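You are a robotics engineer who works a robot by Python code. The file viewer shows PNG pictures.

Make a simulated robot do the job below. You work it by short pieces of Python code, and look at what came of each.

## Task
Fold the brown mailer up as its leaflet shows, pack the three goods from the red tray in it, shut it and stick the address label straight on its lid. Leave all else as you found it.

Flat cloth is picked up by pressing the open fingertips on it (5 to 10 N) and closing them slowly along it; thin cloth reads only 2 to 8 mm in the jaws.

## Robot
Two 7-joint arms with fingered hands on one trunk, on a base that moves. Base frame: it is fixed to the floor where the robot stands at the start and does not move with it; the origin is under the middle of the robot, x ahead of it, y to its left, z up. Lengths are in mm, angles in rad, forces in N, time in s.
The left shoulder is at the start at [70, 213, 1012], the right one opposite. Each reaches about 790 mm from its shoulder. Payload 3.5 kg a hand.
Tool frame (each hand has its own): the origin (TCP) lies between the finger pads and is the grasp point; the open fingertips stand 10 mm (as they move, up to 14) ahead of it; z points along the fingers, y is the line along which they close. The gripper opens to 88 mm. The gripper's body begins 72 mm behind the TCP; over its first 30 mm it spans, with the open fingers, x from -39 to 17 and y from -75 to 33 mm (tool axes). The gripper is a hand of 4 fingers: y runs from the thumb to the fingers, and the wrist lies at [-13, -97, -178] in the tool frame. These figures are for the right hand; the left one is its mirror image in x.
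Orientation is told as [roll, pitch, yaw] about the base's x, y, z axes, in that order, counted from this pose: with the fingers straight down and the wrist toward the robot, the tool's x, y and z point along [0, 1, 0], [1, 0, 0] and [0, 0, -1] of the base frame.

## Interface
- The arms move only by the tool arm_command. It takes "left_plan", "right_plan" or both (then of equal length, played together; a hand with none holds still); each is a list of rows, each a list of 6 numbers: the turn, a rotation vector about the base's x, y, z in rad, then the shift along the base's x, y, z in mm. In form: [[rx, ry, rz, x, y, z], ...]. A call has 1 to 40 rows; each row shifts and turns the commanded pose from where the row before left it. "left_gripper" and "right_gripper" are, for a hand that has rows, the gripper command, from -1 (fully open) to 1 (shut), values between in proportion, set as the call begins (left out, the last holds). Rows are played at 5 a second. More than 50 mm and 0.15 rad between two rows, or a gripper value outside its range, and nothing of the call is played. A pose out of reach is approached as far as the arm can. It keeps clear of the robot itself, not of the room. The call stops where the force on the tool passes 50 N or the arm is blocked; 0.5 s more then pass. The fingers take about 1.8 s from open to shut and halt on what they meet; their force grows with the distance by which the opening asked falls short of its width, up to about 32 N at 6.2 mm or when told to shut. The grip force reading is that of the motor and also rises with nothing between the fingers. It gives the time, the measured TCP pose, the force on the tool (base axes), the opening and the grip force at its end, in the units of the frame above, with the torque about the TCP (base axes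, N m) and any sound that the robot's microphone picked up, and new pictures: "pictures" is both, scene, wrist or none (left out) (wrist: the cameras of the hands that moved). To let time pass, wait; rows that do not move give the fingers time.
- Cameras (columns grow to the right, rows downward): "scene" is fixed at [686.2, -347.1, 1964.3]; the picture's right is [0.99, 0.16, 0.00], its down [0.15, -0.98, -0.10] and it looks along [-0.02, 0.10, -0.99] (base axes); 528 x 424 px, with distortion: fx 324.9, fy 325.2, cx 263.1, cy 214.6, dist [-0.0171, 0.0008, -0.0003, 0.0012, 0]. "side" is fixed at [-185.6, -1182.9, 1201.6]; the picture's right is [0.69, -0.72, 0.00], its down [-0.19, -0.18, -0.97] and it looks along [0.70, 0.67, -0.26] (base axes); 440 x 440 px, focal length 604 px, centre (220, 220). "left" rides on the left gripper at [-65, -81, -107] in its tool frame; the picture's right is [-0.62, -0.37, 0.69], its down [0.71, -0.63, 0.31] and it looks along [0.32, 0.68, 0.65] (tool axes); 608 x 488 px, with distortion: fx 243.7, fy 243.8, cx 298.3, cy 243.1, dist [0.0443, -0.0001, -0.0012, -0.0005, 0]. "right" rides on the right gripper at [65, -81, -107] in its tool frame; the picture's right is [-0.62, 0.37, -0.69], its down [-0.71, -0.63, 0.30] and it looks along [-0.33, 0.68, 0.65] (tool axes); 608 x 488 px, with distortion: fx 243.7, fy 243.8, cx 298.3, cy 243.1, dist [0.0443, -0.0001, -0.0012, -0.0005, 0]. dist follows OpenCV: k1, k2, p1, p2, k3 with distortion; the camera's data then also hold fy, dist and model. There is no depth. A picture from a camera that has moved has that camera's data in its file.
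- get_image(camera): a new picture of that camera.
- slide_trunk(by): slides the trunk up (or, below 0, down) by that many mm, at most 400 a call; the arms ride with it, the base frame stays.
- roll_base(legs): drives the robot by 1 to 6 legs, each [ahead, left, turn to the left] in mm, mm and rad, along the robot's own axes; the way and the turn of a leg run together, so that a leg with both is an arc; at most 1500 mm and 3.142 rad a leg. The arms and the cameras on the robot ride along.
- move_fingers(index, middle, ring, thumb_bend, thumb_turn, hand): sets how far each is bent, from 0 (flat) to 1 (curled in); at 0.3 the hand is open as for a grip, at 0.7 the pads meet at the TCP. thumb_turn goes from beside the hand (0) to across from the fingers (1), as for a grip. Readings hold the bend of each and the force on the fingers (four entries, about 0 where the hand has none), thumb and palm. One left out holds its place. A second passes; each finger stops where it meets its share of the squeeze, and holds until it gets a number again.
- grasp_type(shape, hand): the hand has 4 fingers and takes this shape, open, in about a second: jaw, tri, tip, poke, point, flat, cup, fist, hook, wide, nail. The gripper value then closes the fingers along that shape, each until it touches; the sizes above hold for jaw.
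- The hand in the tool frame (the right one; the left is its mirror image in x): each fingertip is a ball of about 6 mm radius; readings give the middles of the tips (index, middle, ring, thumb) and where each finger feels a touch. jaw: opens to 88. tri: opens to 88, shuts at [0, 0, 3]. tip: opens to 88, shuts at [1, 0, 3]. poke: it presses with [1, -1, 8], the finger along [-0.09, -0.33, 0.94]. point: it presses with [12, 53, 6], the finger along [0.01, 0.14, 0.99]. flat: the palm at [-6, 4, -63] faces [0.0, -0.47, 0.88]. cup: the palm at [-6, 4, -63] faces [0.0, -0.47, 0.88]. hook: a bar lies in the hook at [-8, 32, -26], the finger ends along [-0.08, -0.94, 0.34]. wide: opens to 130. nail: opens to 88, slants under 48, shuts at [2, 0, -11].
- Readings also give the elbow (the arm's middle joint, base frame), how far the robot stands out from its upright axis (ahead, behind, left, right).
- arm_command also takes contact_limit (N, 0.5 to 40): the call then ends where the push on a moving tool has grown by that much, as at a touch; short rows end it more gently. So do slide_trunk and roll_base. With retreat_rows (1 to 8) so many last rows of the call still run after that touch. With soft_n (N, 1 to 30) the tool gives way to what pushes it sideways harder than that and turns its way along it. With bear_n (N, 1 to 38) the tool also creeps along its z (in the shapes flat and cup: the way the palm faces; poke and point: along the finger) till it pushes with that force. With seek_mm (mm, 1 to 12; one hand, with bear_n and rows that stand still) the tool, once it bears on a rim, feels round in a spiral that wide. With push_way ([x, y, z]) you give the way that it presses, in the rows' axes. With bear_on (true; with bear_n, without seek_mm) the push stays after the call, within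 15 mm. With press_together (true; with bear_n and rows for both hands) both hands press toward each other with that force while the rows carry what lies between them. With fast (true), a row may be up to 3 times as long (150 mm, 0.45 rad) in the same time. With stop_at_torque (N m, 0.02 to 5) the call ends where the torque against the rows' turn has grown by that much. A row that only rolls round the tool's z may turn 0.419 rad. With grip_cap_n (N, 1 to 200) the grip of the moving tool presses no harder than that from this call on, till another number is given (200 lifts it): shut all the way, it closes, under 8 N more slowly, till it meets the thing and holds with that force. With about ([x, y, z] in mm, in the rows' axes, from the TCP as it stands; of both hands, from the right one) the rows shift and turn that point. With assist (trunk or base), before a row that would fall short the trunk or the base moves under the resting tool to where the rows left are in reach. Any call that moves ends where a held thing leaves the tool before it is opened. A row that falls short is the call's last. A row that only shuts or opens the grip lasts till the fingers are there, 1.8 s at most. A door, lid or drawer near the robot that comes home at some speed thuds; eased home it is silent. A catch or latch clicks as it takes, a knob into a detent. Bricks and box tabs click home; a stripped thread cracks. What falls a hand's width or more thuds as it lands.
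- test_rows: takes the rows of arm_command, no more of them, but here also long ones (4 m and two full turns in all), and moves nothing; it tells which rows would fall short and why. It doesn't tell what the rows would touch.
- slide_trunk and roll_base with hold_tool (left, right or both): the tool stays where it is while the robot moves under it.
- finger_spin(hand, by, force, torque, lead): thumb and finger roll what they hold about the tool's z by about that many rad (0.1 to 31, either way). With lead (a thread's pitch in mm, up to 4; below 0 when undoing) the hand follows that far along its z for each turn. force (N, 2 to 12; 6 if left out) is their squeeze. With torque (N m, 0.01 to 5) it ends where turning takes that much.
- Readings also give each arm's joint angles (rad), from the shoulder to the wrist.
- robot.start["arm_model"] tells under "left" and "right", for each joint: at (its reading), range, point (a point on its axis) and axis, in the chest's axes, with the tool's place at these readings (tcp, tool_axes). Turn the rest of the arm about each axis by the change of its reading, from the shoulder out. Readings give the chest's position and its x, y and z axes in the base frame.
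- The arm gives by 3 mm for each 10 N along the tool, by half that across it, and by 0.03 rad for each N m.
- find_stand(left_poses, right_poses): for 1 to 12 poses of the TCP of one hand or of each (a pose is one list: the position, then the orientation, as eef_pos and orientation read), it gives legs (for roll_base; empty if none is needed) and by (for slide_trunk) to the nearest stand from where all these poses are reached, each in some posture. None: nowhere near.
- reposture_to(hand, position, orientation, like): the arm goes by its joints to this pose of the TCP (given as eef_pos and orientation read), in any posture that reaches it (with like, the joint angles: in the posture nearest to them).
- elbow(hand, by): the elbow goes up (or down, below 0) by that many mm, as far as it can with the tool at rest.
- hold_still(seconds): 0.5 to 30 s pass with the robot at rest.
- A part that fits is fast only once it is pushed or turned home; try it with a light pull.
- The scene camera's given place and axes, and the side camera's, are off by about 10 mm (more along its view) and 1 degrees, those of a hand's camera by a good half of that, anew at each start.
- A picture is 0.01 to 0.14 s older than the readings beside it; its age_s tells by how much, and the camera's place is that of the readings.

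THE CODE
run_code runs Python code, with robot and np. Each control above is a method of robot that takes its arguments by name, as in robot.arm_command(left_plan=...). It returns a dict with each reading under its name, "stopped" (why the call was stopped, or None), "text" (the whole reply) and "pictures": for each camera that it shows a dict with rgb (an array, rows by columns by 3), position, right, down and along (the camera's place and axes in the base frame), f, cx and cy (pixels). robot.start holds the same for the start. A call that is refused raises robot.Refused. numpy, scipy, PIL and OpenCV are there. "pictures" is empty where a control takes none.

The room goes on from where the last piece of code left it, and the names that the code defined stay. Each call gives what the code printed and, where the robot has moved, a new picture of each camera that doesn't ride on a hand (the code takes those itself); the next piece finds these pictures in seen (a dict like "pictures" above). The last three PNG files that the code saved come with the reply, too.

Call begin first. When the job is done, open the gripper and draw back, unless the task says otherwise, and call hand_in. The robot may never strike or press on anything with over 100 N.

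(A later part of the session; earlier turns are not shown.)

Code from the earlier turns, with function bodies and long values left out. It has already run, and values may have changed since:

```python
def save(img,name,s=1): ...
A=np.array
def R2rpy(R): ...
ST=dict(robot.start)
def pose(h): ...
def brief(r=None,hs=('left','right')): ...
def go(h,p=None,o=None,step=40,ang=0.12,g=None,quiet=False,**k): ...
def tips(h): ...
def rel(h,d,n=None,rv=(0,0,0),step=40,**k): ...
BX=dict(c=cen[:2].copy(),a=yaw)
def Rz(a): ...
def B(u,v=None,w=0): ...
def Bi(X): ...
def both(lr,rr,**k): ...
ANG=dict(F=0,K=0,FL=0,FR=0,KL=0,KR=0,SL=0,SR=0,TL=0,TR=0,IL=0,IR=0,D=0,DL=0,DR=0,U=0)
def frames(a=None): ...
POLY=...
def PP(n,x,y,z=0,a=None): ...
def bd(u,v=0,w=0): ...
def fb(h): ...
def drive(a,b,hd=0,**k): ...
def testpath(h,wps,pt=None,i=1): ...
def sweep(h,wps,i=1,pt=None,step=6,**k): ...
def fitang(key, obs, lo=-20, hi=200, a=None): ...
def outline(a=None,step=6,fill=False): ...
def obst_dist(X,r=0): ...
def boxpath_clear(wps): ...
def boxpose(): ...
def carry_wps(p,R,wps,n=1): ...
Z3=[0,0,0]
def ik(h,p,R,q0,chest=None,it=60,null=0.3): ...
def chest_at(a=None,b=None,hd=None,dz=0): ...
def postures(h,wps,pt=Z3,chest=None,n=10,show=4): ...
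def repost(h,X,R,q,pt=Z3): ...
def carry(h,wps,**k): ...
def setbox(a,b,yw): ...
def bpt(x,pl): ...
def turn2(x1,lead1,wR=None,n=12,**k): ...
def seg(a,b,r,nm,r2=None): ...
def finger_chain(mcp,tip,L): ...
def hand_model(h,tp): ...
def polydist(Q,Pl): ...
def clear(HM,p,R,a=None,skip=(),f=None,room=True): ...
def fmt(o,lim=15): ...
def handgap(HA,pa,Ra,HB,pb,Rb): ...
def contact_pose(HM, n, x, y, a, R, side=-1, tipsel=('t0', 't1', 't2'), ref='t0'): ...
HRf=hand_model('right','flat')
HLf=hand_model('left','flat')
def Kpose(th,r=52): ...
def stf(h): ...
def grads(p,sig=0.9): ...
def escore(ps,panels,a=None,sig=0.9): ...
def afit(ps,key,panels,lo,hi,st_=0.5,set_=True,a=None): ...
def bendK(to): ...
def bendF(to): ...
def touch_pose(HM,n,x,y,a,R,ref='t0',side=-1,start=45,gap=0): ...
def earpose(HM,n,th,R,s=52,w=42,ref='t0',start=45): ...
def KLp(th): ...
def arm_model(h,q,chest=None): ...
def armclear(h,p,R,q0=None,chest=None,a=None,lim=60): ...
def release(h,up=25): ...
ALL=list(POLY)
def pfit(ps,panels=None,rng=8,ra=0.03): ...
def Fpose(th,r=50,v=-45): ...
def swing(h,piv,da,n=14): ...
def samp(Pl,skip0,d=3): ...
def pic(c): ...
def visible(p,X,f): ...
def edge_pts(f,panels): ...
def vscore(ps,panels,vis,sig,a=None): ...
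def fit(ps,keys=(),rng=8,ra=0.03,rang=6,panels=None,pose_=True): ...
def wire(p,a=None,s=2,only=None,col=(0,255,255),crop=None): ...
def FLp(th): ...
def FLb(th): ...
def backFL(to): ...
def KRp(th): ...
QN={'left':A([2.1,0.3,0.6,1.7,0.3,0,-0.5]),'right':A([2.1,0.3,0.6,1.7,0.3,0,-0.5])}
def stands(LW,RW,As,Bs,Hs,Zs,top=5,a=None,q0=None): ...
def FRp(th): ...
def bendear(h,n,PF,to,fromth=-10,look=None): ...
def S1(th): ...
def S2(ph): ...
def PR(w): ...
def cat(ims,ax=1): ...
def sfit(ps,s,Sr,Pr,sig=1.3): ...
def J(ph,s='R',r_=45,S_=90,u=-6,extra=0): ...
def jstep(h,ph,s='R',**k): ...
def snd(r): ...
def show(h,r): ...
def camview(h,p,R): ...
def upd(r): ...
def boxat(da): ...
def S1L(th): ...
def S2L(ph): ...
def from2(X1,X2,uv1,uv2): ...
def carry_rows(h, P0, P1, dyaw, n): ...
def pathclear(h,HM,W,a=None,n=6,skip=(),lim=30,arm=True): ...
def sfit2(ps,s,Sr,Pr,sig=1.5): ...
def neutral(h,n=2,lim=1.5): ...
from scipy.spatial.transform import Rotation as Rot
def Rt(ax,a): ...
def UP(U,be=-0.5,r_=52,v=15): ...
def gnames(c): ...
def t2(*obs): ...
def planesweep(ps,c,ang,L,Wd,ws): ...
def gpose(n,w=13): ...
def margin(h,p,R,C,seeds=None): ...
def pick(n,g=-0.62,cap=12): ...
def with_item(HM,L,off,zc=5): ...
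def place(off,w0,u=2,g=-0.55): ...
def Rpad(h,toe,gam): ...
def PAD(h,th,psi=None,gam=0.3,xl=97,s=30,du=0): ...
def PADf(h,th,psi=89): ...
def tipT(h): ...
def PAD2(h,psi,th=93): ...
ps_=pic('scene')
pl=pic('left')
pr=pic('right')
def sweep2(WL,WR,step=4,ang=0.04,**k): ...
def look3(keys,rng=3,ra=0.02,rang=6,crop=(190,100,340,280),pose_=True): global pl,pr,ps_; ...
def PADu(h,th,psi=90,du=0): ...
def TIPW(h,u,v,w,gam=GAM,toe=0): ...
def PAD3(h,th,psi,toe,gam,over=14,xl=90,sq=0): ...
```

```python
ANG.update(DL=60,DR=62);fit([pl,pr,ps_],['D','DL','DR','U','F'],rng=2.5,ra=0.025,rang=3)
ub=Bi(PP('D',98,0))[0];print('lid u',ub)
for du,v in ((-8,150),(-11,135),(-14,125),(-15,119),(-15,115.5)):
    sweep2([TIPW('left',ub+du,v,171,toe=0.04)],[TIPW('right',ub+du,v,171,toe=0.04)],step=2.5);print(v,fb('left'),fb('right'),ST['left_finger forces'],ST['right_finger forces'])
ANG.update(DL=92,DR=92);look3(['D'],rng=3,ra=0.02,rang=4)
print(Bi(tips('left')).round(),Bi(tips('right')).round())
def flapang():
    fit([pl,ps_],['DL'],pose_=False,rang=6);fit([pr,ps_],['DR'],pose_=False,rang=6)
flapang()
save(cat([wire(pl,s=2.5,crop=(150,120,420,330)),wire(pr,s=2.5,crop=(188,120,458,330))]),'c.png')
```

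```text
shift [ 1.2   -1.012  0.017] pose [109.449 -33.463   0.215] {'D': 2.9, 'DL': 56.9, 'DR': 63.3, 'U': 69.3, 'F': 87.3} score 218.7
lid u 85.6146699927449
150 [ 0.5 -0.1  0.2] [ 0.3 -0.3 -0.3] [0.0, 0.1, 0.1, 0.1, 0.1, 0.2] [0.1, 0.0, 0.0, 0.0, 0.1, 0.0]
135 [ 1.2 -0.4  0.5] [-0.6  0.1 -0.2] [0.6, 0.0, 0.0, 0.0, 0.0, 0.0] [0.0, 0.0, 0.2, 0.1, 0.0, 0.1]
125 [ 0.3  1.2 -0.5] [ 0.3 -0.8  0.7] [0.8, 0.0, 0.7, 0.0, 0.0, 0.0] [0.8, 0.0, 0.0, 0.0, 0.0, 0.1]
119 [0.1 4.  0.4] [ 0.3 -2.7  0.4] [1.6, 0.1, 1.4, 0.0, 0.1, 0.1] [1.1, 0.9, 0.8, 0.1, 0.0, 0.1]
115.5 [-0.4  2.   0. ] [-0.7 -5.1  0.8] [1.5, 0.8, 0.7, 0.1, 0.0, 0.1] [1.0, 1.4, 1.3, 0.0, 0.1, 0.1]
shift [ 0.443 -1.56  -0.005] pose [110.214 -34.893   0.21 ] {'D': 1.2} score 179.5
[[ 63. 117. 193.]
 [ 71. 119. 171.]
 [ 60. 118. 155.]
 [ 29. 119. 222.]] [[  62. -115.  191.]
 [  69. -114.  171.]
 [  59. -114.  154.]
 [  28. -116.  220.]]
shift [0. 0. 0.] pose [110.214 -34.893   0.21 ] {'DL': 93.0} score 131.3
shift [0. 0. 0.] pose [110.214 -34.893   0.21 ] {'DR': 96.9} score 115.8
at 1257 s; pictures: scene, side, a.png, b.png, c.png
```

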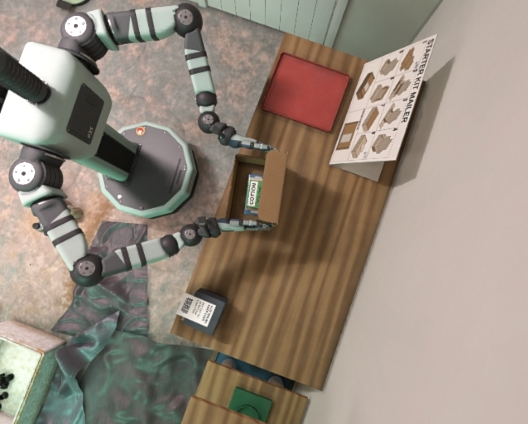

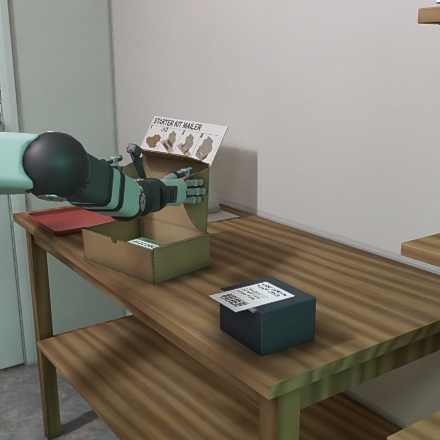

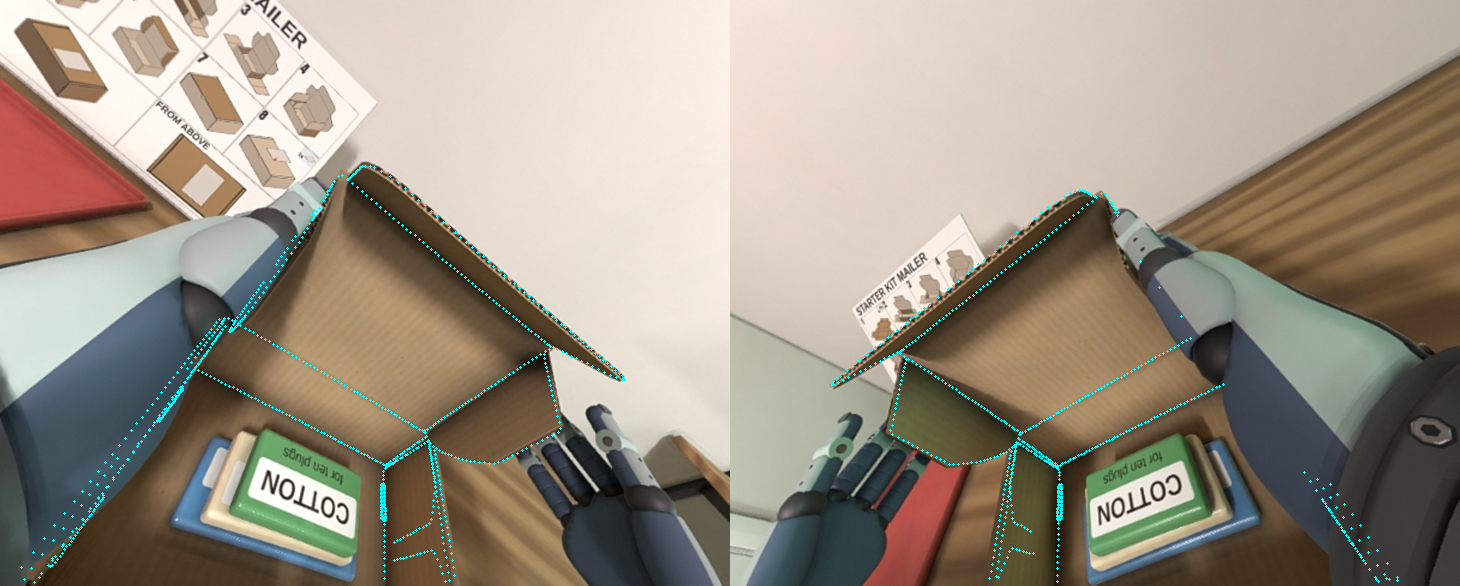

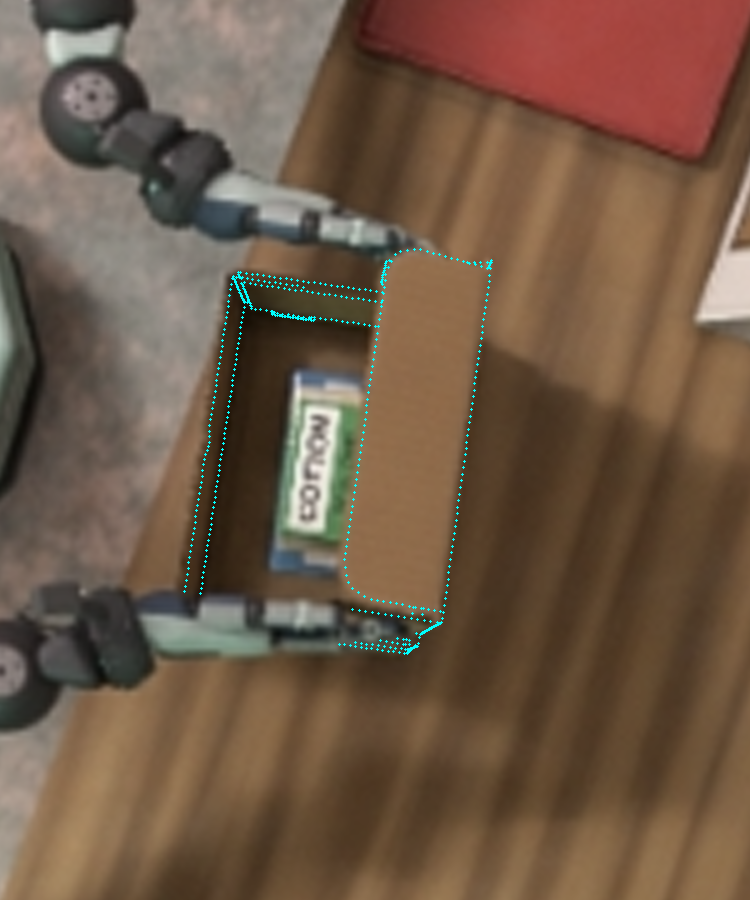

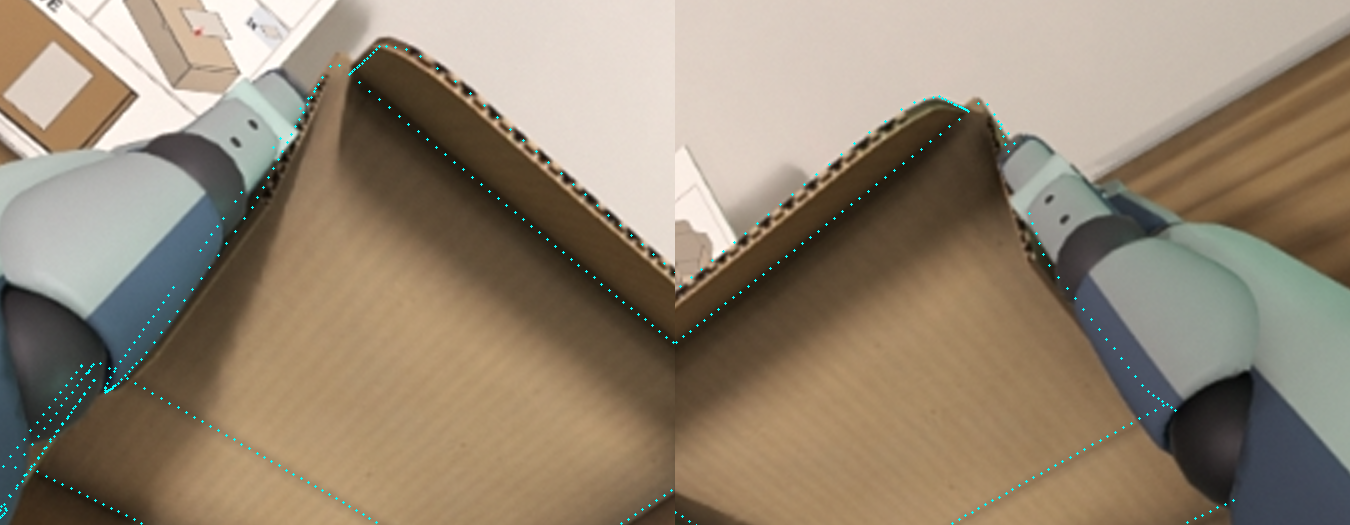

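```python
def lidturn(d,follow=0.5,n=None,extra=Z3):
    Hg=PP('D',0,0);ax=bd(0,-1,0);n=n or max(2,int(abs(d)/1.5));W={}
    for h in('left','right'):
        p,R=pose(h);X=p+R@tipT(h);W[h]=[]
        for s in np.linspace(0,1,n+1)[1:]:
            Q=Rot.from_rotvec(ax*np.radians(d*s)).as_matrix();R2=Rot.from_rotvec(ax*np.radians(d*s*follow)).as_matrix()@R
            W[h].append((Hg+Q@(X-Hg)+A(extra)*s-R2@tipT(h),R2))
    r=sweep2(W['left'],W['right'],step=6,ang=0.1);ANG['D']+=d
    print(d,fb('left'),fb('right'),ST['left_finger forces'],ST['right_finger forces']);return r
ANG.update(DL=96,DR=99)
lidturn(12,0.5);lidturn(12,0.4)
look3(['D'],rng=8,ra=0.02,rang=10)
print(Bi(tips('left')).round(),Bi(tips('right')).round())
```

```text
12 [-0.7  2.3  0.5] [-0.1 -2.2  0.3] [1.2, 1.2, 0.2, 0.0, 0.1, 0.0] [0.9, 1.9, 0.1, 0.0, 0.1, 0.0]
12 [1.1 1.3 0.9] [ 1.  -2.5  1.1] [0.5, 1.0, 0.1, 0.0, 0.1, 0.0] [0.5, 2.1, 0.0, 0.0, 0.0, 0.0]
shift [ 3.24   2.38  -0.022] pose [112.887 -31.89    0.188] {'D': 20.7} score 161.4
[[ 14. 116. 174.]
 [ 23. 117. 157.]
 [ 17. 116. 137.]
 [-26. 117. 198.]] [[  21. -114.  179.]
 [  30. -114.  160.]
 [  23. -115.  141.]
 [ -19. -118.  201.]]
at 1262 s; pictures: scene, side, a.png, b.png
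```

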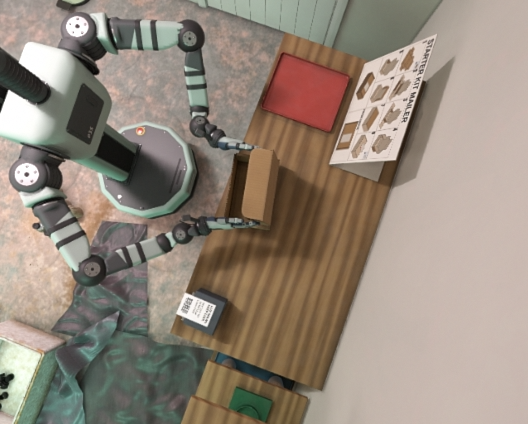

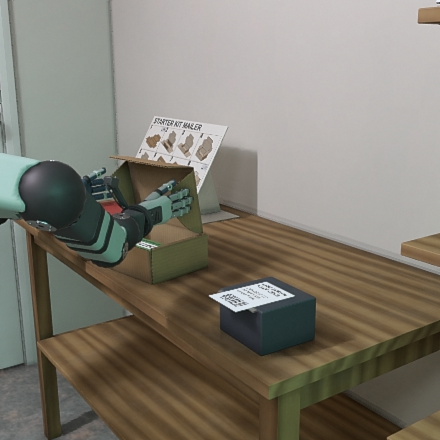

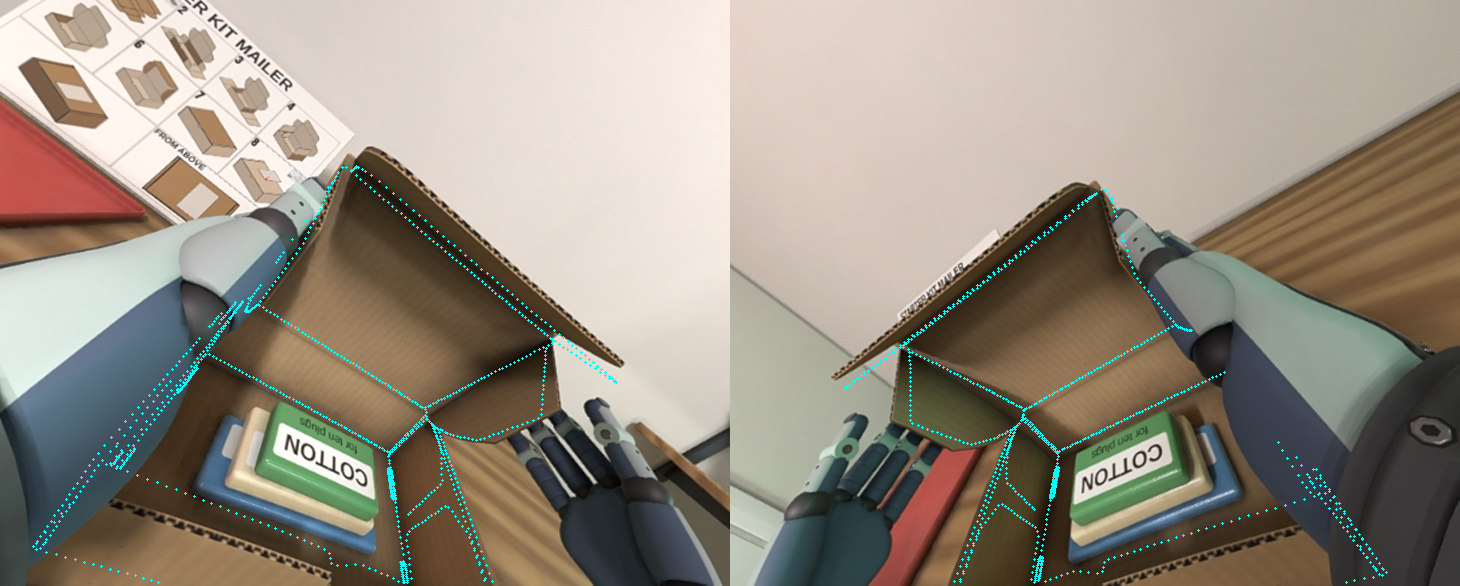

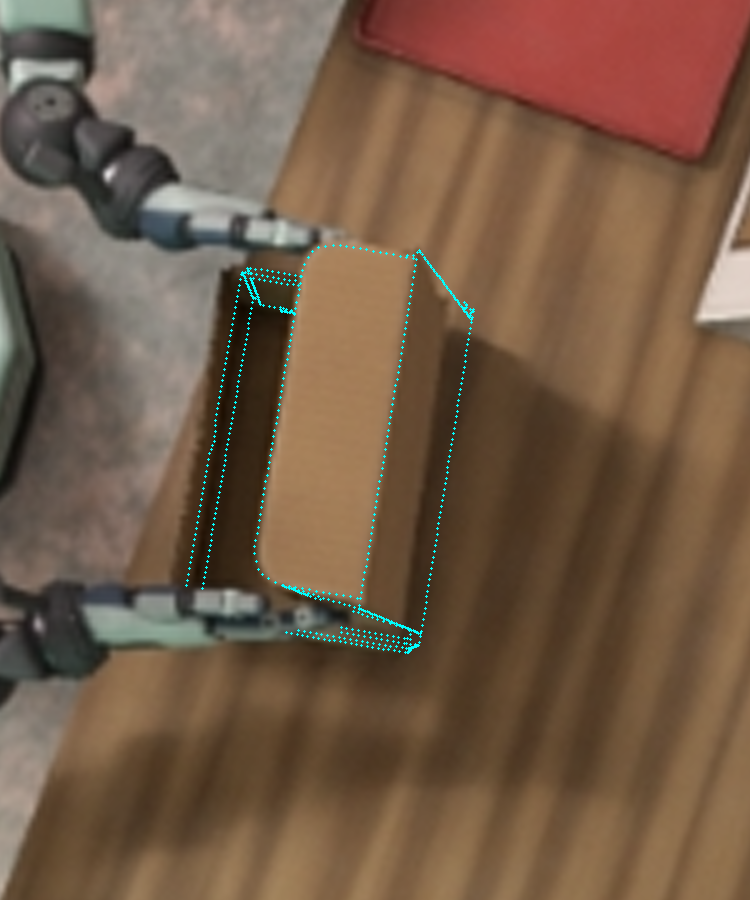

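```python
def gridfit(ps,key,vals,dus):
    c0=B(0,0);best=[]
    panels=[n for n in ALL if n[0]!='T']
    for v in vals:
        for du in dus:
            BX['c']=(c0+bd(du,0,0))[:2];ANG[key]=v;f=frames();X,_=edge_pts(f,panels);vis=[visible(p,X,f) for p in ps]
            best.append((vscore(ps,panels,vis,2.0),v,du))
    best.sort(reverse=True);_,v,du=best[0];BX['c']=(c0+bd(du,0,0))[:2];ANG[key]=float(v);print([np.round(b,1).tolist() for b in best[:3]])
gridfit([pl,pr,ps_],'D',np.arange(8,22,2.),np.arange(-24,0,3.))
fit([pl,pr,ps_],['D'],rng=3,ra=0.025,rang=2);flapang()
save(cat([wire(pl,s=1.2),wire(pr,s=1.2)]),'a.png');save(wire(ps_,s=5,crop=(190,100,340,280)),'b.png')
for h,n in(('left','DL'),('right','DR')):
    f=frames()[n];print(((tips(h)-f[:3,3])@f[:3,:3]).round().tolist())
```

```text
[[129.7, 16.0, -12.0], [128.1, 14.0, -15.0], [128.0, 14.0, -18.0]]
shift [ 0.712 -0.3    0.011] pose [101.853 -34.29    0.199] {'D': 16.4} score 203.9
shift [0. 0. 0.] pose [101.853 -34.29    0.199] {'DL': 97.2} score 153.2
shift [0. 0. 0.] pose [101.853 -34.29    0.199] {'DR': 90.7} score 128.4
[[33.0, -111.0, -8.0], [28.0, -92.0, -9.0], [39.0, -74.0, -9.0], [67.0, -143.0, -14.0]]
[[29.0, 115.0, -2.0], [24.0, 95.0, -2.0], [35.0, 77.0, -3.0], [63.0, 145.0, -6.0]]
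at 1262 s; pictures: a.png, b.png
```

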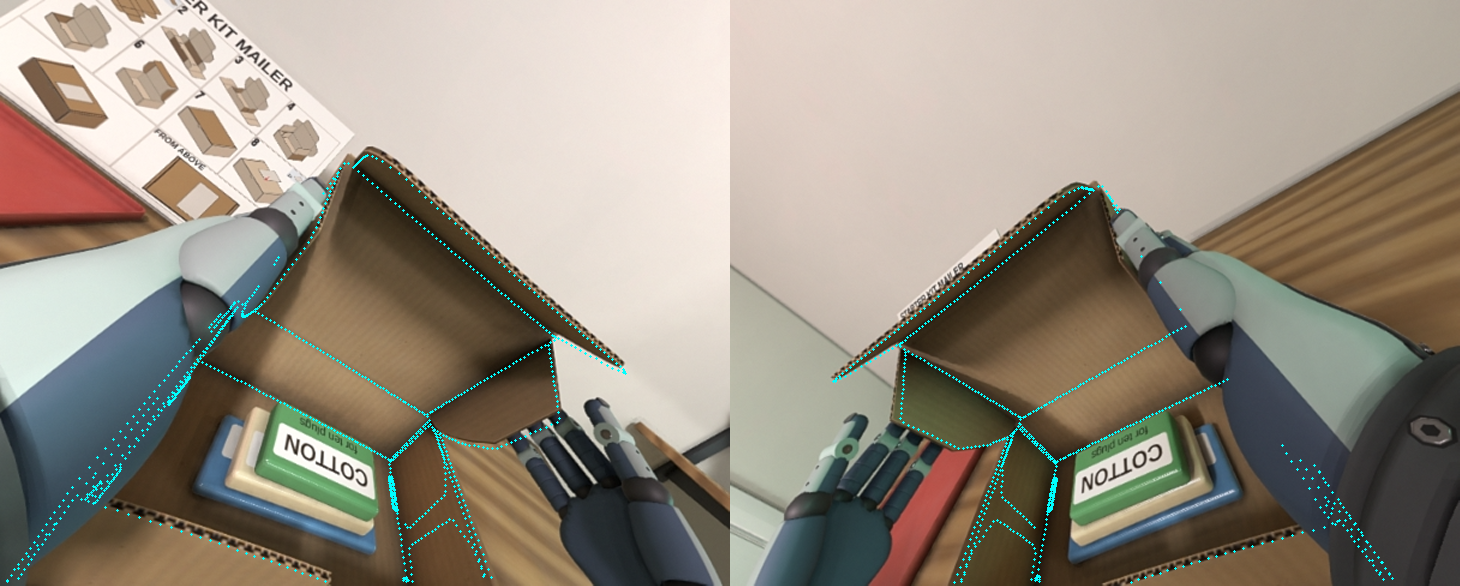

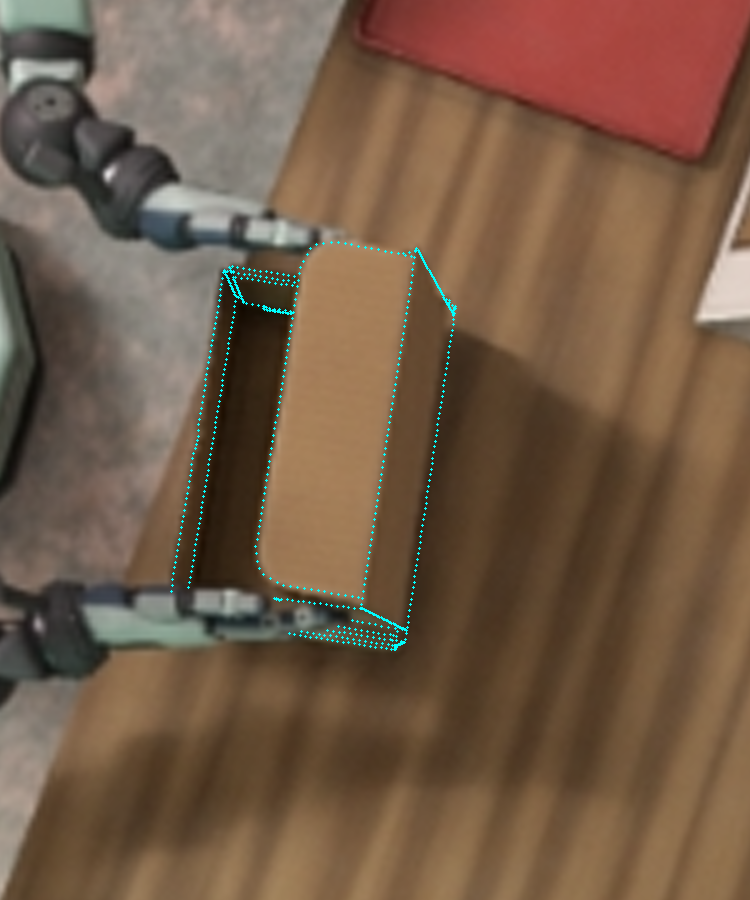

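```python
def lidturn(d,follow=0.5,n=None,extra=Z3,sq=0):
    Hg=PP('D',0,0);ax=bd(0,-1,0);n=n or max(2,int(abs(d)/1.0));W={}
    for h,sg in(('left',1),('right',-1)):
        p,R=pose(h);X=p+R@tipT(h);W[h]=[]
        for s in np.linspace(0,1,n+1)[1:]:
            Q=Rot.from_rotvec(ax*np.radians(d*s)).as_matrix();R2=Rot.from_rotvec(ax*np.radians(d*s*follow)).as_matrix()@R
            W[h].append((Hg+Q@(X-Hg)+A(extra)*s+bd(0,-sg*sq,0)*min(1,2*s)-R2@tipT(h),R2))
    r=sweep2(W['left'],W['right'],step=8,ang=0.1);ANG['D']+=d
    print(d,fb('left'),fb('right'),ST['left_finger forces'],ST['right_finger forces']);return r
def lidlook(Ds,dus=np.arange(-12,5,3.)):
    global pl,pr,ps_
    ps_=pic('scene');pl=pic('left');pr=pic('right')
    gridfit([pl,pr,ps_],'D',Ds,dus);fit([pl,pr,ps_],['D'],rng=3,ra=0.025,rang=2)
    save(cat([wire(pl,s=1.2),wire(pr,s=1.2)]),'a.png');save(wire(ps_,s=5,crop=(190,100,340,280)),'b.png')
    for h,n in(('left','DL'),('right','DR')):
        f=frames()[n];print(((tips(h)-f[:3,3])@f[:3,:3]).round().tolist())
ANG.update(DL=97,DR=97)
lidturn(12,-1.5,sq=2,extra=bd(2,0,-2))
lidlook(np.arange(16,32,2.))
```

```text
12 [-0.9  1.6  0. ] [ 0.1 -2.   0.3] [0.4, 0.4, 0.1, 0.0, 0.0, 0.0] [0.1, 1.3, 0.1, 0.0, 0.1, 0.0]
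[[127.2, 16.0, 3.0], [125.2, 16.0, 0.0], [119.1, 18.0, 0.0]]
shift [-2.475 -0.45   0.007] pose [102.457 -34.627   0.205] {'D': 13.7} score 207.3
[[51.0, -102.0, -6.0], [51.0, -82.0, -7.0], [66.0, -67.0, -10.0], [75.0, -141.0, -11.0]]
[[46.0, 102.0, -6.0], [47.0, 81.0, -4.0], [62.0, 68.0, -8.0], [71.0, 141.0, -11.0]]
at 1265 s; pictures: scene, side, a.png, b.png
```

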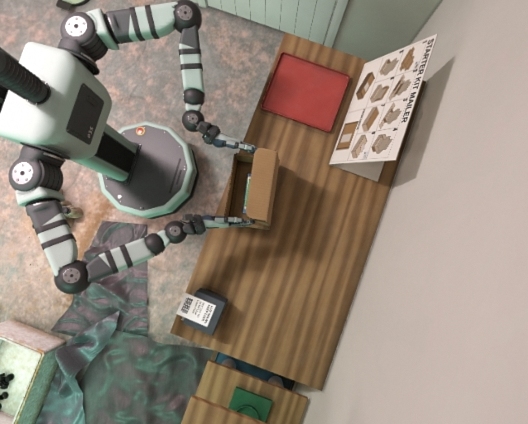

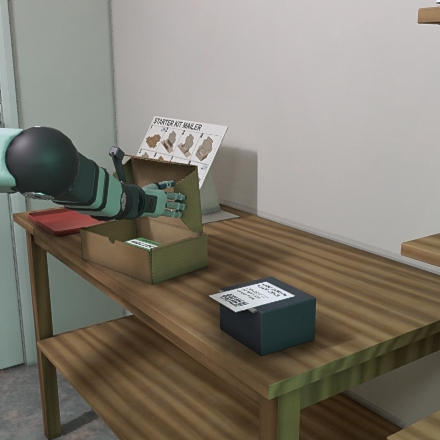

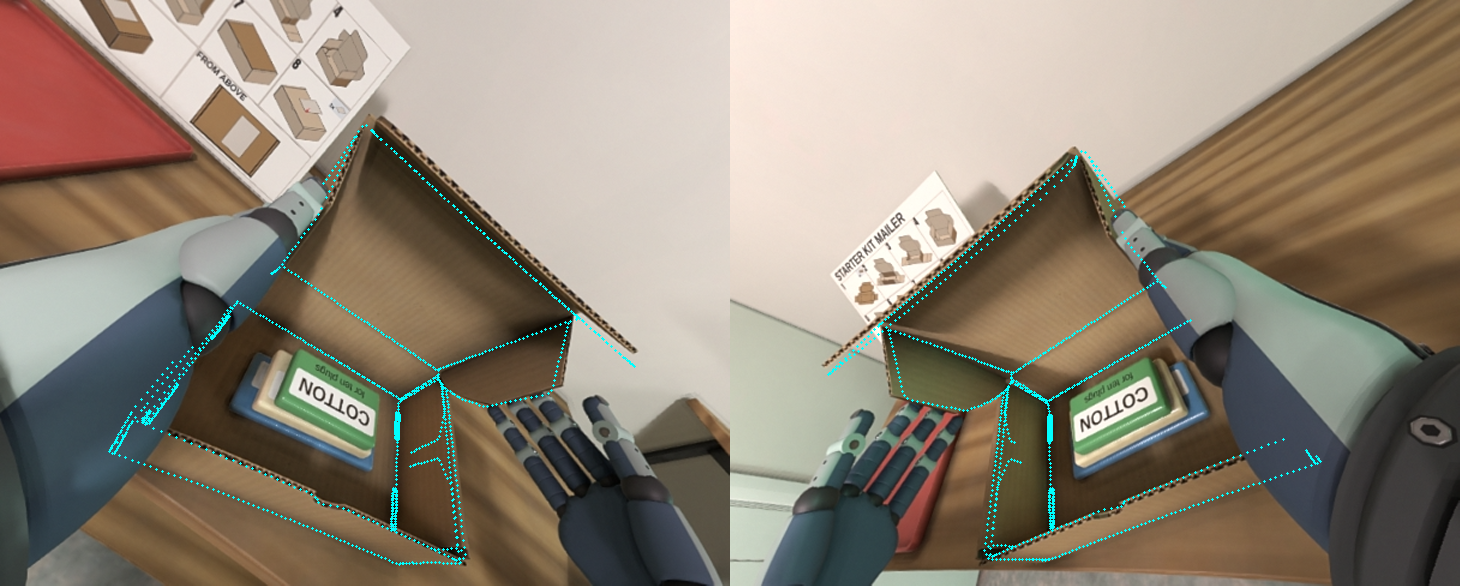

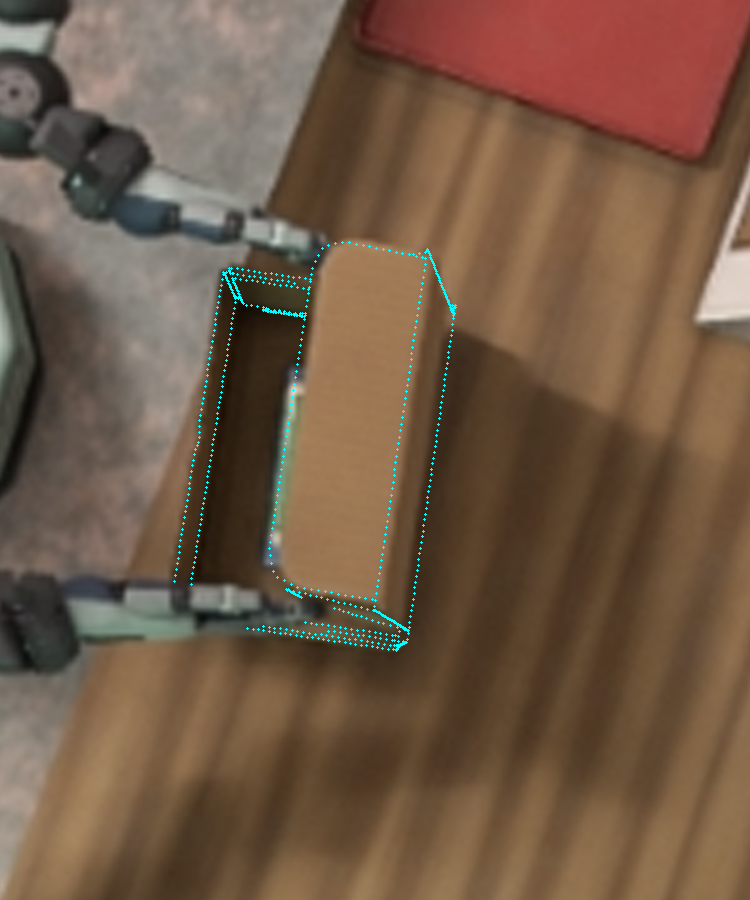

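```python
W={}
for h,sg in(('left',1),('right',-1)):
    p,R=pose(h);W[h]=[(p+bd(16,sg*12,8),R),(p+bd(24,sg*35,12),R),(p+bd(15,sg*90,40),R)]
sweep2(W['left'],W['right'],step=5);print(fb('left'),fb('right'))
ANG.update(D=4,DL=66,DR=66)
ps_=pic('scene');pl=pic('left');pr=pic('right');fit([pl,pr,ps_],['D','DL','DR','U'],rng=5,ra=0.03,rang=5);fit([pl,pr,ps_],['D','DL','DR','U','F'],rng=2,ra=0.015,rang=3)
save(cat([wire(pl,s=1.2),wire(pr,s=1.2)]),'a.png');save(wire(ps_,s=5,crop=(190,100,340,280)),'b.png')
def jawtips(h,d):
    s=-1 if h=='left' else 1
    return A([[5*s,d/2,3],[-9*s,d/2,3],[-23*s,d/2,0],[0,-d/2,3.]])
def CG(h,psi,th=96,X=112,rt=24,yi=90,out=0,back=0,up=0,tilt=0):
    sg=1 if h=='left' else -1;n='DL' if h=='left' else 'DR'
    a=dict(DL=th,DR=th,D=180-psi-ANG['K']);f=frames(a);Df=f['D']
    Xt=(f[n]@A([rt,-sg*X,-7.2,1.]))[:3];Xi=(Df@A([X,sg*yi,-7.2,1.]))[:3]
    L=np.linalg.norm(Xi-Xt);d=np.sqrt(L*L-25)
    zt=-Df[:3,0];e=(Xi-Xt)/L;an=np.arctan2(5,d)
    best=None
    for s in(1,-1):
        y=Rot.from_rotvec(zt*an*s).as_matrix()@e;R=np.c_[np.cross(y,zt),y,zt];tp=jawtips(h,d)
        err=np.linalg.norm(R@(tp[0]-tp[3])-(Xi-Xt))
        if best is None or err<best[0]: best=(err,R)
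    R=best[1];p=Xt-R@jawtips(h,d)[3]+Df[:3,1]*sg*out-Df[:3,2]*back+Df[:3,0]*up
    return p,R,a,d
for psi in (90,70,50,33):
    wl=CG('left',psi);wr=CG('right',psi);HCl=hand_model('left',jawtips('left',wl[3]));HCr=hand_model('right',jawtips('right',wr[3]))
    print(psi,round(wl[3],1),Bi(wl[0]).round(),R2rpy(Rz(-BX['a'])@wl[1]).round(2),fmt(clear(HCl,*wl[:3]),25),handgap(HCl,*wl[:2],HCr,*wr[:2])[0],'|',armclear('left',*wl[:2],q0=QN['left']),'|',armclear('right',*wr[:2],q0=QN['right']))
LW=[CG('left',90,up=70)[:3]]+[CG('left',q_)[:3] for q_ in(90,70,50,33)];RW=[CG('right',90,up=70)[:3]]+[CG('right',q_)[:3] for q_ in(90,70,50,33)]
out=stands(LW,RW,[-538,-490,-450],[-30],[0.08,0.2],[0,70,140],top=6)
```

```text
[ 0.3  0.4 -0.3] [ 0.1 -0.8 -0.3]
shift [ 1.312  3.975 -0.008] pose [102.93  -30.468   0.198] {'D': 5.1, 'DL': 68.8, 'DR': 65.2, 'U': 68.3} score 266.6
shift [ 0.15   0.235 -0.003] pose [103.031 -30.208   0.195] {'D': 5.7, 'DL': 68.8, 'DR': 65.5, 'U': 67.2, 'F': 85.5} score 280.6
90 41.2 [ 76. 105. 188.] [ 0.    0.   -0.58] DL:-0(t3) D:0(t0) U:5(th) 150 | err 0 margin 0.38  | err 5 margin 0.25 
70 41.2 [ 37. 105. 178.] [ 0.2  -0.29 -0.61] DL:-0(t3) D:0(t0) U:5(th) 150 | err 0 margin 0.62  | err 0 margin 0.83 
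50 41.2 [  4. 105. 156.] [ 0.43 -0.57 -0.7 ] DL:-0(t3) D:0(t0) U:5(th) 150 | err 0 margin 0.68  | err 0 margin 0.82 
33 41.2 [-17. 105. 129.] [ 0.7  -0.78 -0.87] DL:-0(t3) D:0(t0) U:5(th) 150 | err 0 margin 0.38  | err 0 margin 0.54 
0.39 (-490, -30, 0.08, 0, {'left': np.float64(0.39), 'right': np.float64(0.5)}, 92) {'left': array([ 2.3,  0.1,  0.6,  1.1,  0.5, -0.6, -0.7]), 'right': array([ 2.2,  0.2,  0.5,  0.8,  0.2, -0.9, -0.9])}
0.33 (-450, -30, 0.08, 0, {'left': np.float64(0.33), 'right': np.float64(0.43)}, 92) {'left': array([ 2.4,  0.2,  0.7,  1.4,  0.5, -0.4, -0.6]), 'right': array([ 2.3,  0.3,  0.6,  1.2,  0.3, -0.7, -0.9])}
0.33 (-450, -30, 0.2, 0, {'left': np.float64(0.33), 'right': np.float64(0.33)}, 92) {'left': array([ 2.3,  0. ,  0.8,  1.2,  0.5, -0.5, -0.6]), 'right': array([ 2.4,  0.5,  0.5,  1.3,  0.3, -0.6, -0.9])}
0.29 (-490, -30, 0.2, 0, {'left': np.float64(0.29), 'right': np.float64(0.47)}, 92) {'left': array([ 2.2, -0.1,  0.7,  0.9,  0.4, -0.7, -0.6]), 'right': array([ 2.3,  0.4,  0.5,  1.1,  0.3, -0.8, -0.9])}
0.26 (-450, -30, 0.08, 70, {'left': np.float64(0.26), 'right': np.float64(0.31)}, 92) {'left': array([ 2.3,  0.2,  0.7,  1.4,  0.5, -0.3, -0.6]), 'right': array([ 2.2,  0.3,  0.6,  1.3,  0.2, -0.5, -0.9])}
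0.24 (-490, -30, 0.08, 70, {'left': np.float64(0.24), 'right': np.float64(0.36)}, 92) {'left': array([ 2.2,  0.1,  0.7,  1.2,  0.4, -0.4, -0.7]), 'right': array([ 2.1,  0.2,  0.5,  1. ,  0.2, -0.7, -0.9])}
at 1270 s; pictures: scene, side, a.png, b.png
```

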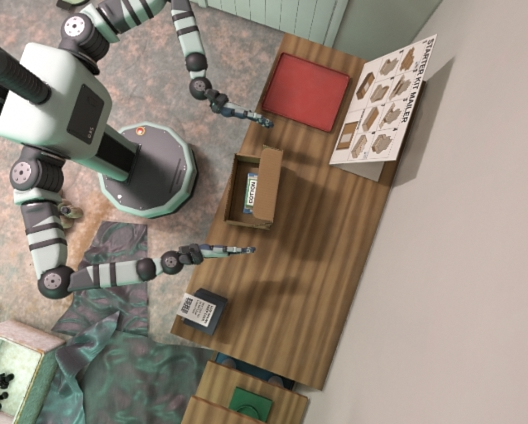

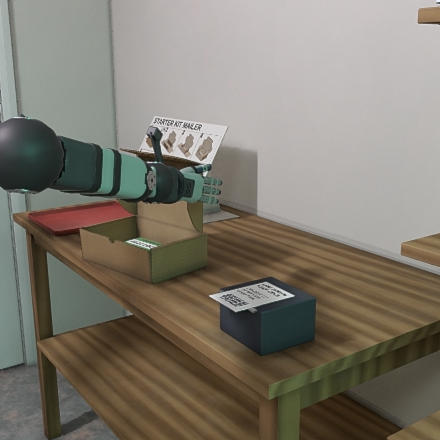

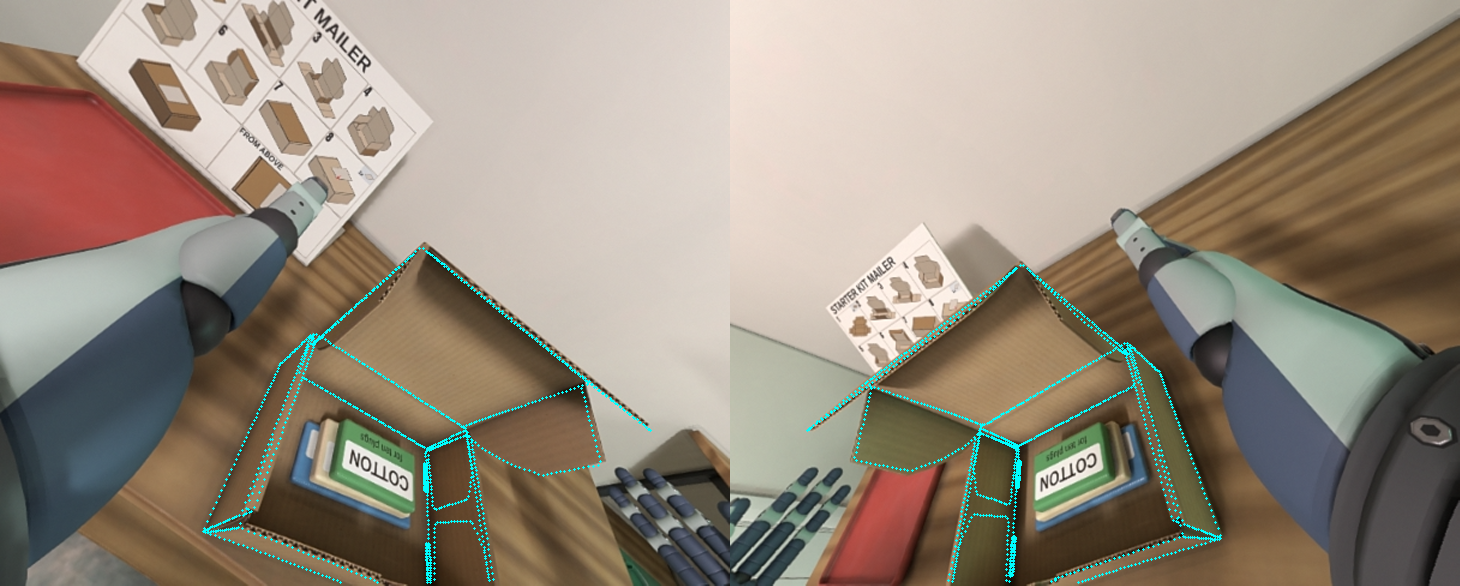

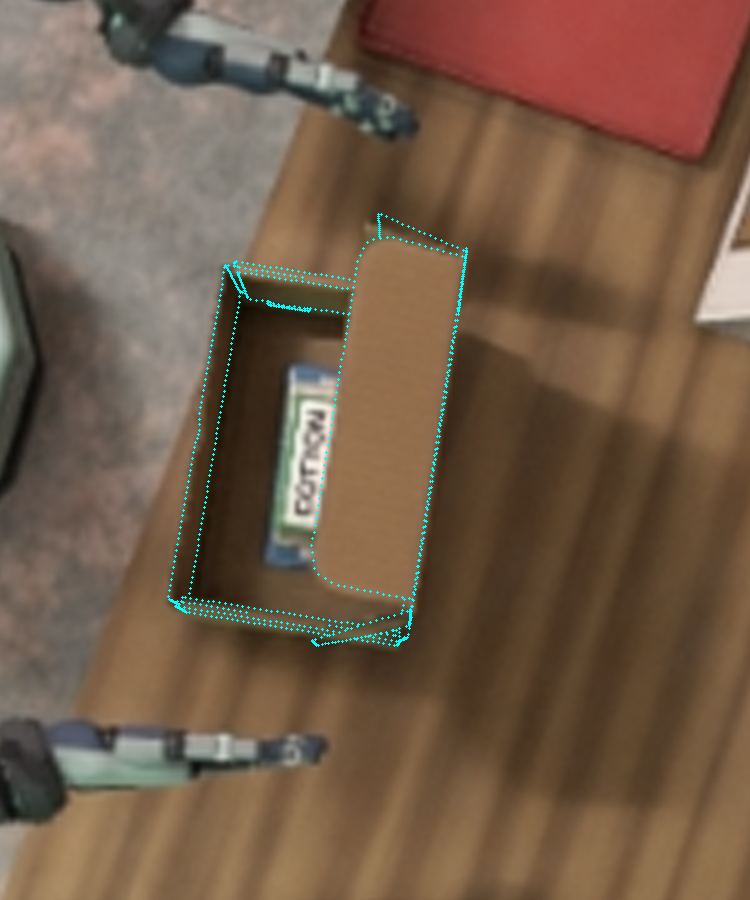

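```python
import inspect
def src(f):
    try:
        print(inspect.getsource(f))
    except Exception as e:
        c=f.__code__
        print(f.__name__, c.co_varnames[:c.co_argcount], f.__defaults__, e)
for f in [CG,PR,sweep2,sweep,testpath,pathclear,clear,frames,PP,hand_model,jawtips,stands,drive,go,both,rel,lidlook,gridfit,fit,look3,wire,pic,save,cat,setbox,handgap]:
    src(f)
print(BX,ANG)
print(brief())
```

```text
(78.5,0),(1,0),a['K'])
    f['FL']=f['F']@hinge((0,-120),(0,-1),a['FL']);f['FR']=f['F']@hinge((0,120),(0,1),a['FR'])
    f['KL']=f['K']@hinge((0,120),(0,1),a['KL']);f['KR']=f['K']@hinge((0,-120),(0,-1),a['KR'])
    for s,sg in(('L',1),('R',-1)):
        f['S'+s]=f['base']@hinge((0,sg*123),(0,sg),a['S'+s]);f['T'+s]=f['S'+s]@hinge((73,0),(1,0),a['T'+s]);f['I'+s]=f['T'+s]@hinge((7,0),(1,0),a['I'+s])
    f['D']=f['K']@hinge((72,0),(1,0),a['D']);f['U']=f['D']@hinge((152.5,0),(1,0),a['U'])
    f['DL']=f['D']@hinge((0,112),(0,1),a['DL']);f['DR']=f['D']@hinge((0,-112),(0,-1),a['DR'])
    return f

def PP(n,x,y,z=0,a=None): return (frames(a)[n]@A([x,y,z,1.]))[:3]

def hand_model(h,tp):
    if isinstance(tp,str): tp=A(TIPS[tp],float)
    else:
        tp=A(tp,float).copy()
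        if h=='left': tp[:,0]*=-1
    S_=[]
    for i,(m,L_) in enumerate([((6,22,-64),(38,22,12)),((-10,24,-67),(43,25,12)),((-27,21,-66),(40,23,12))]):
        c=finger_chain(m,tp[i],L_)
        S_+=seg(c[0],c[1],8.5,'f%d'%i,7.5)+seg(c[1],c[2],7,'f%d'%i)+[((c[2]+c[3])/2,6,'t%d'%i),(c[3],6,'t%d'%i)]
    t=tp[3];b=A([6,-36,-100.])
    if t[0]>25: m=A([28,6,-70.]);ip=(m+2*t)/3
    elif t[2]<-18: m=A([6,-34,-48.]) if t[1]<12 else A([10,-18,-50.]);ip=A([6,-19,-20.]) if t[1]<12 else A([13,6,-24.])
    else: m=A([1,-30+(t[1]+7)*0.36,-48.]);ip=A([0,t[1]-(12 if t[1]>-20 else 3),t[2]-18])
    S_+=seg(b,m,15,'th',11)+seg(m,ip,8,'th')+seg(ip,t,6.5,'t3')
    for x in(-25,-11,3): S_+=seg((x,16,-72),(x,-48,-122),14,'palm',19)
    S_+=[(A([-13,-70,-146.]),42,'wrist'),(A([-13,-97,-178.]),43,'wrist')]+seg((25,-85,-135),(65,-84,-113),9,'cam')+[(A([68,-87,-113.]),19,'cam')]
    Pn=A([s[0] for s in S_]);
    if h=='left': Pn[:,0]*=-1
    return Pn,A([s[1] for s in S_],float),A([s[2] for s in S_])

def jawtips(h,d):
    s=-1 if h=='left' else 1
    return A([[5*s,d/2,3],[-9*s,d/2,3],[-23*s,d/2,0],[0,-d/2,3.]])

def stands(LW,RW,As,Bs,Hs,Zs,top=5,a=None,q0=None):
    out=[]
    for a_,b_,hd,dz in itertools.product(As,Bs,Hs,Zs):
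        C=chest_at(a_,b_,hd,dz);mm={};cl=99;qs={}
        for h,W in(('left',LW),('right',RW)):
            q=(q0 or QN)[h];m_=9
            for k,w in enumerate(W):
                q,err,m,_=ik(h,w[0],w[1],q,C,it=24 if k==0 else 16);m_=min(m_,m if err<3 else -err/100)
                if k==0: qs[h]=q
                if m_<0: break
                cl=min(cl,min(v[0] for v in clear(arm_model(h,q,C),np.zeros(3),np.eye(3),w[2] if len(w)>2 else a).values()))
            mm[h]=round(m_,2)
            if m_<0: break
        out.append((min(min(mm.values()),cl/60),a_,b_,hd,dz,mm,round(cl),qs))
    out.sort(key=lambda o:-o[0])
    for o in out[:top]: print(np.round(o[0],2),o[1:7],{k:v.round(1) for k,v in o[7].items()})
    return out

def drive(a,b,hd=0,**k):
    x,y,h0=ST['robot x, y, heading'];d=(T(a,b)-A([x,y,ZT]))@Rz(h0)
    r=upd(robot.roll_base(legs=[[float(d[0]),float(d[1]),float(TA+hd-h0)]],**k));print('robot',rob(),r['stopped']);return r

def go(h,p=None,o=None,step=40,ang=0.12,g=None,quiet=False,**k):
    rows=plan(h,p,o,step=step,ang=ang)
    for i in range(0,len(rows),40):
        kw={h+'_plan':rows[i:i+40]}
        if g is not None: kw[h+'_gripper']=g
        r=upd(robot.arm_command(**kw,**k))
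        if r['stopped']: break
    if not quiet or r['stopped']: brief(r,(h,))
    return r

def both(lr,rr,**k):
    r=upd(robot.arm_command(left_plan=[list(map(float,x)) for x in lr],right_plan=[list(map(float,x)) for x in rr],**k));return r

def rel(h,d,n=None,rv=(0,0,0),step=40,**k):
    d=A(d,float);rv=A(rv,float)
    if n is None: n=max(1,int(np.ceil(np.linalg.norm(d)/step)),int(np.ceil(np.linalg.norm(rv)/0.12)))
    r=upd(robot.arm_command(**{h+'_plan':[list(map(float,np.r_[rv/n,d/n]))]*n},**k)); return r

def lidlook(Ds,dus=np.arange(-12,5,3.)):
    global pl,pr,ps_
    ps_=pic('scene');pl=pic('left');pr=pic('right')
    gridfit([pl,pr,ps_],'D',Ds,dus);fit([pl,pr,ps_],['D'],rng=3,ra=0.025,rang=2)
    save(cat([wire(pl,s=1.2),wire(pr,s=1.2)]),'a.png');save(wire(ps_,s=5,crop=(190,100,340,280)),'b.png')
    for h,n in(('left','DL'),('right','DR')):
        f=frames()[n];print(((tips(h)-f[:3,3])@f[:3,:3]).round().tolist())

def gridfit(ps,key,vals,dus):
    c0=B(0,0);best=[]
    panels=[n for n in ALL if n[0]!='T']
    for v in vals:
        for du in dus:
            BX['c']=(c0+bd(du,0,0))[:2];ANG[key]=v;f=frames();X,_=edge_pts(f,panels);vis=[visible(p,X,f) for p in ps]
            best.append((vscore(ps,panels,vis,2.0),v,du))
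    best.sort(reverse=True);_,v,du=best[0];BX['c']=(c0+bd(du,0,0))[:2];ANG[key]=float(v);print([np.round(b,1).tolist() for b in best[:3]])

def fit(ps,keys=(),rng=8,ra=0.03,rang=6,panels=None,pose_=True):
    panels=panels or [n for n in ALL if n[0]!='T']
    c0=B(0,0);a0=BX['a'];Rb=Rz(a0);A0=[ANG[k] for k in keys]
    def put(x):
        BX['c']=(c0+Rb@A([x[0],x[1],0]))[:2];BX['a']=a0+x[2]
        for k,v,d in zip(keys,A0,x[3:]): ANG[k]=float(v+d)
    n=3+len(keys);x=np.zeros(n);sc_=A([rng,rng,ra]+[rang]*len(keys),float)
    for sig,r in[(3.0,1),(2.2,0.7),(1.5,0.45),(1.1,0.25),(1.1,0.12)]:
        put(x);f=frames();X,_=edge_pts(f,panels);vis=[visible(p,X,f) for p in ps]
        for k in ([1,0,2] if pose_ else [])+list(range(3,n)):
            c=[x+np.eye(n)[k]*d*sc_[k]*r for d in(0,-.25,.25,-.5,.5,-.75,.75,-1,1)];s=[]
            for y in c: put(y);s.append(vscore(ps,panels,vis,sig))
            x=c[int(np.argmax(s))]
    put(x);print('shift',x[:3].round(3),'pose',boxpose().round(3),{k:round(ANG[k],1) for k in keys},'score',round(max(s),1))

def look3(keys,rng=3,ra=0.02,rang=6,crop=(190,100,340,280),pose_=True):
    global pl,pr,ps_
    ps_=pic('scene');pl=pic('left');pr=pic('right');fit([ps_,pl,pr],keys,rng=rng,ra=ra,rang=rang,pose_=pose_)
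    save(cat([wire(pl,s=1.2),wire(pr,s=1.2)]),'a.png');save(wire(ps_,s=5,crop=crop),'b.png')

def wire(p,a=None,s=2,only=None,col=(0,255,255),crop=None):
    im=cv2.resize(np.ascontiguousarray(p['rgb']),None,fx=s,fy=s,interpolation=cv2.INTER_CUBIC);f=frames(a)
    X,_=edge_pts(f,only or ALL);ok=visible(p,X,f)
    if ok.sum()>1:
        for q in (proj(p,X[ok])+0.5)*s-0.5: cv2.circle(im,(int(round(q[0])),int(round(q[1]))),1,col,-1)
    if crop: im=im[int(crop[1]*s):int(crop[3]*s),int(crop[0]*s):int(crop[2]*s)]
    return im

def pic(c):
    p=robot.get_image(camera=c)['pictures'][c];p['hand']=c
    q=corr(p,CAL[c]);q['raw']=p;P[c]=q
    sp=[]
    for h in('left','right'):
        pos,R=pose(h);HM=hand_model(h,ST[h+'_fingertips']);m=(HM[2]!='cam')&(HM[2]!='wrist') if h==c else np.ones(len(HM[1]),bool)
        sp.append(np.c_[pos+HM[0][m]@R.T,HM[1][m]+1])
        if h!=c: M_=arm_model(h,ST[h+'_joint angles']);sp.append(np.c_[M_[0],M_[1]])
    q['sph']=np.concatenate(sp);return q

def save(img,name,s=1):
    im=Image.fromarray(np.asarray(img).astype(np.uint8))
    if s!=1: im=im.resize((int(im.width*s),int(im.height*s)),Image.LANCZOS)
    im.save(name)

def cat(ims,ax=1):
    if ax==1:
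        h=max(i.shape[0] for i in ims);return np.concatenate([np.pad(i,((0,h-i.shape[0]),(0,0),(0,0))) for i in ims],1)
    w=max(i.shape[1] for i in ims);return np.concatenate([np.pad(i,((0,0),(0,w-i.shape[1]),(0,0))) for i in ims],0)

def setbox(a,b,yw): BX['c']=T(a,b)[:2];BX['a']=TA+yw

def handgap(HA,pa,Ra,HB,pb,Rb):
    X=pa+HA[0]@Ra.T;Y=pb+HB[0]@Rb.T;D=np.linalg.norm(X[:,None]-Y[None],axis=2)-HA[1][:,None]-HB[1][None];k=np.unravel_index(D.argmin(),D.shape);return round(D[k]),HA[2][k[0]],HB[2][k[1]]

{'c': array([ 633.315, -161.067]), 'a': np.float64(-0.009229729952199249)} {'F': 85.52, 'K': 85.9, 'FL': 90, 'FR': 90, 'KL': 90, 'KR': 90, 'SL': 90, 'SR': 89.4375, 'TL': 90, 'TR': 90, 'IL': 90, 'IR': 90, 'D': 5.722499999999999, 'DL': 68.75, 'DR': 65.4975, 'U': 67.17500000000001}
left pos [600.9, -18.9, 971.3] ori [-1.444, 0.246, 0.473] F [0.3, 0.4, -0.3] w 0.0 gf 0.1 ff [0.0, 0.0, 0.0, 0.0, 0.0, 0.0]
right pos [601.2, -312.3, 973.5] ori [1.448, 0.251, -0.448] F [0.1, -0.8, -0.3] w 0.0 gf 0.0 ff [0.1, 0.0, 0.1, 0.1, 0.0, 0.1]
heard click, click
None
at 1270 s; pictures: none, as the robot has not moved
```

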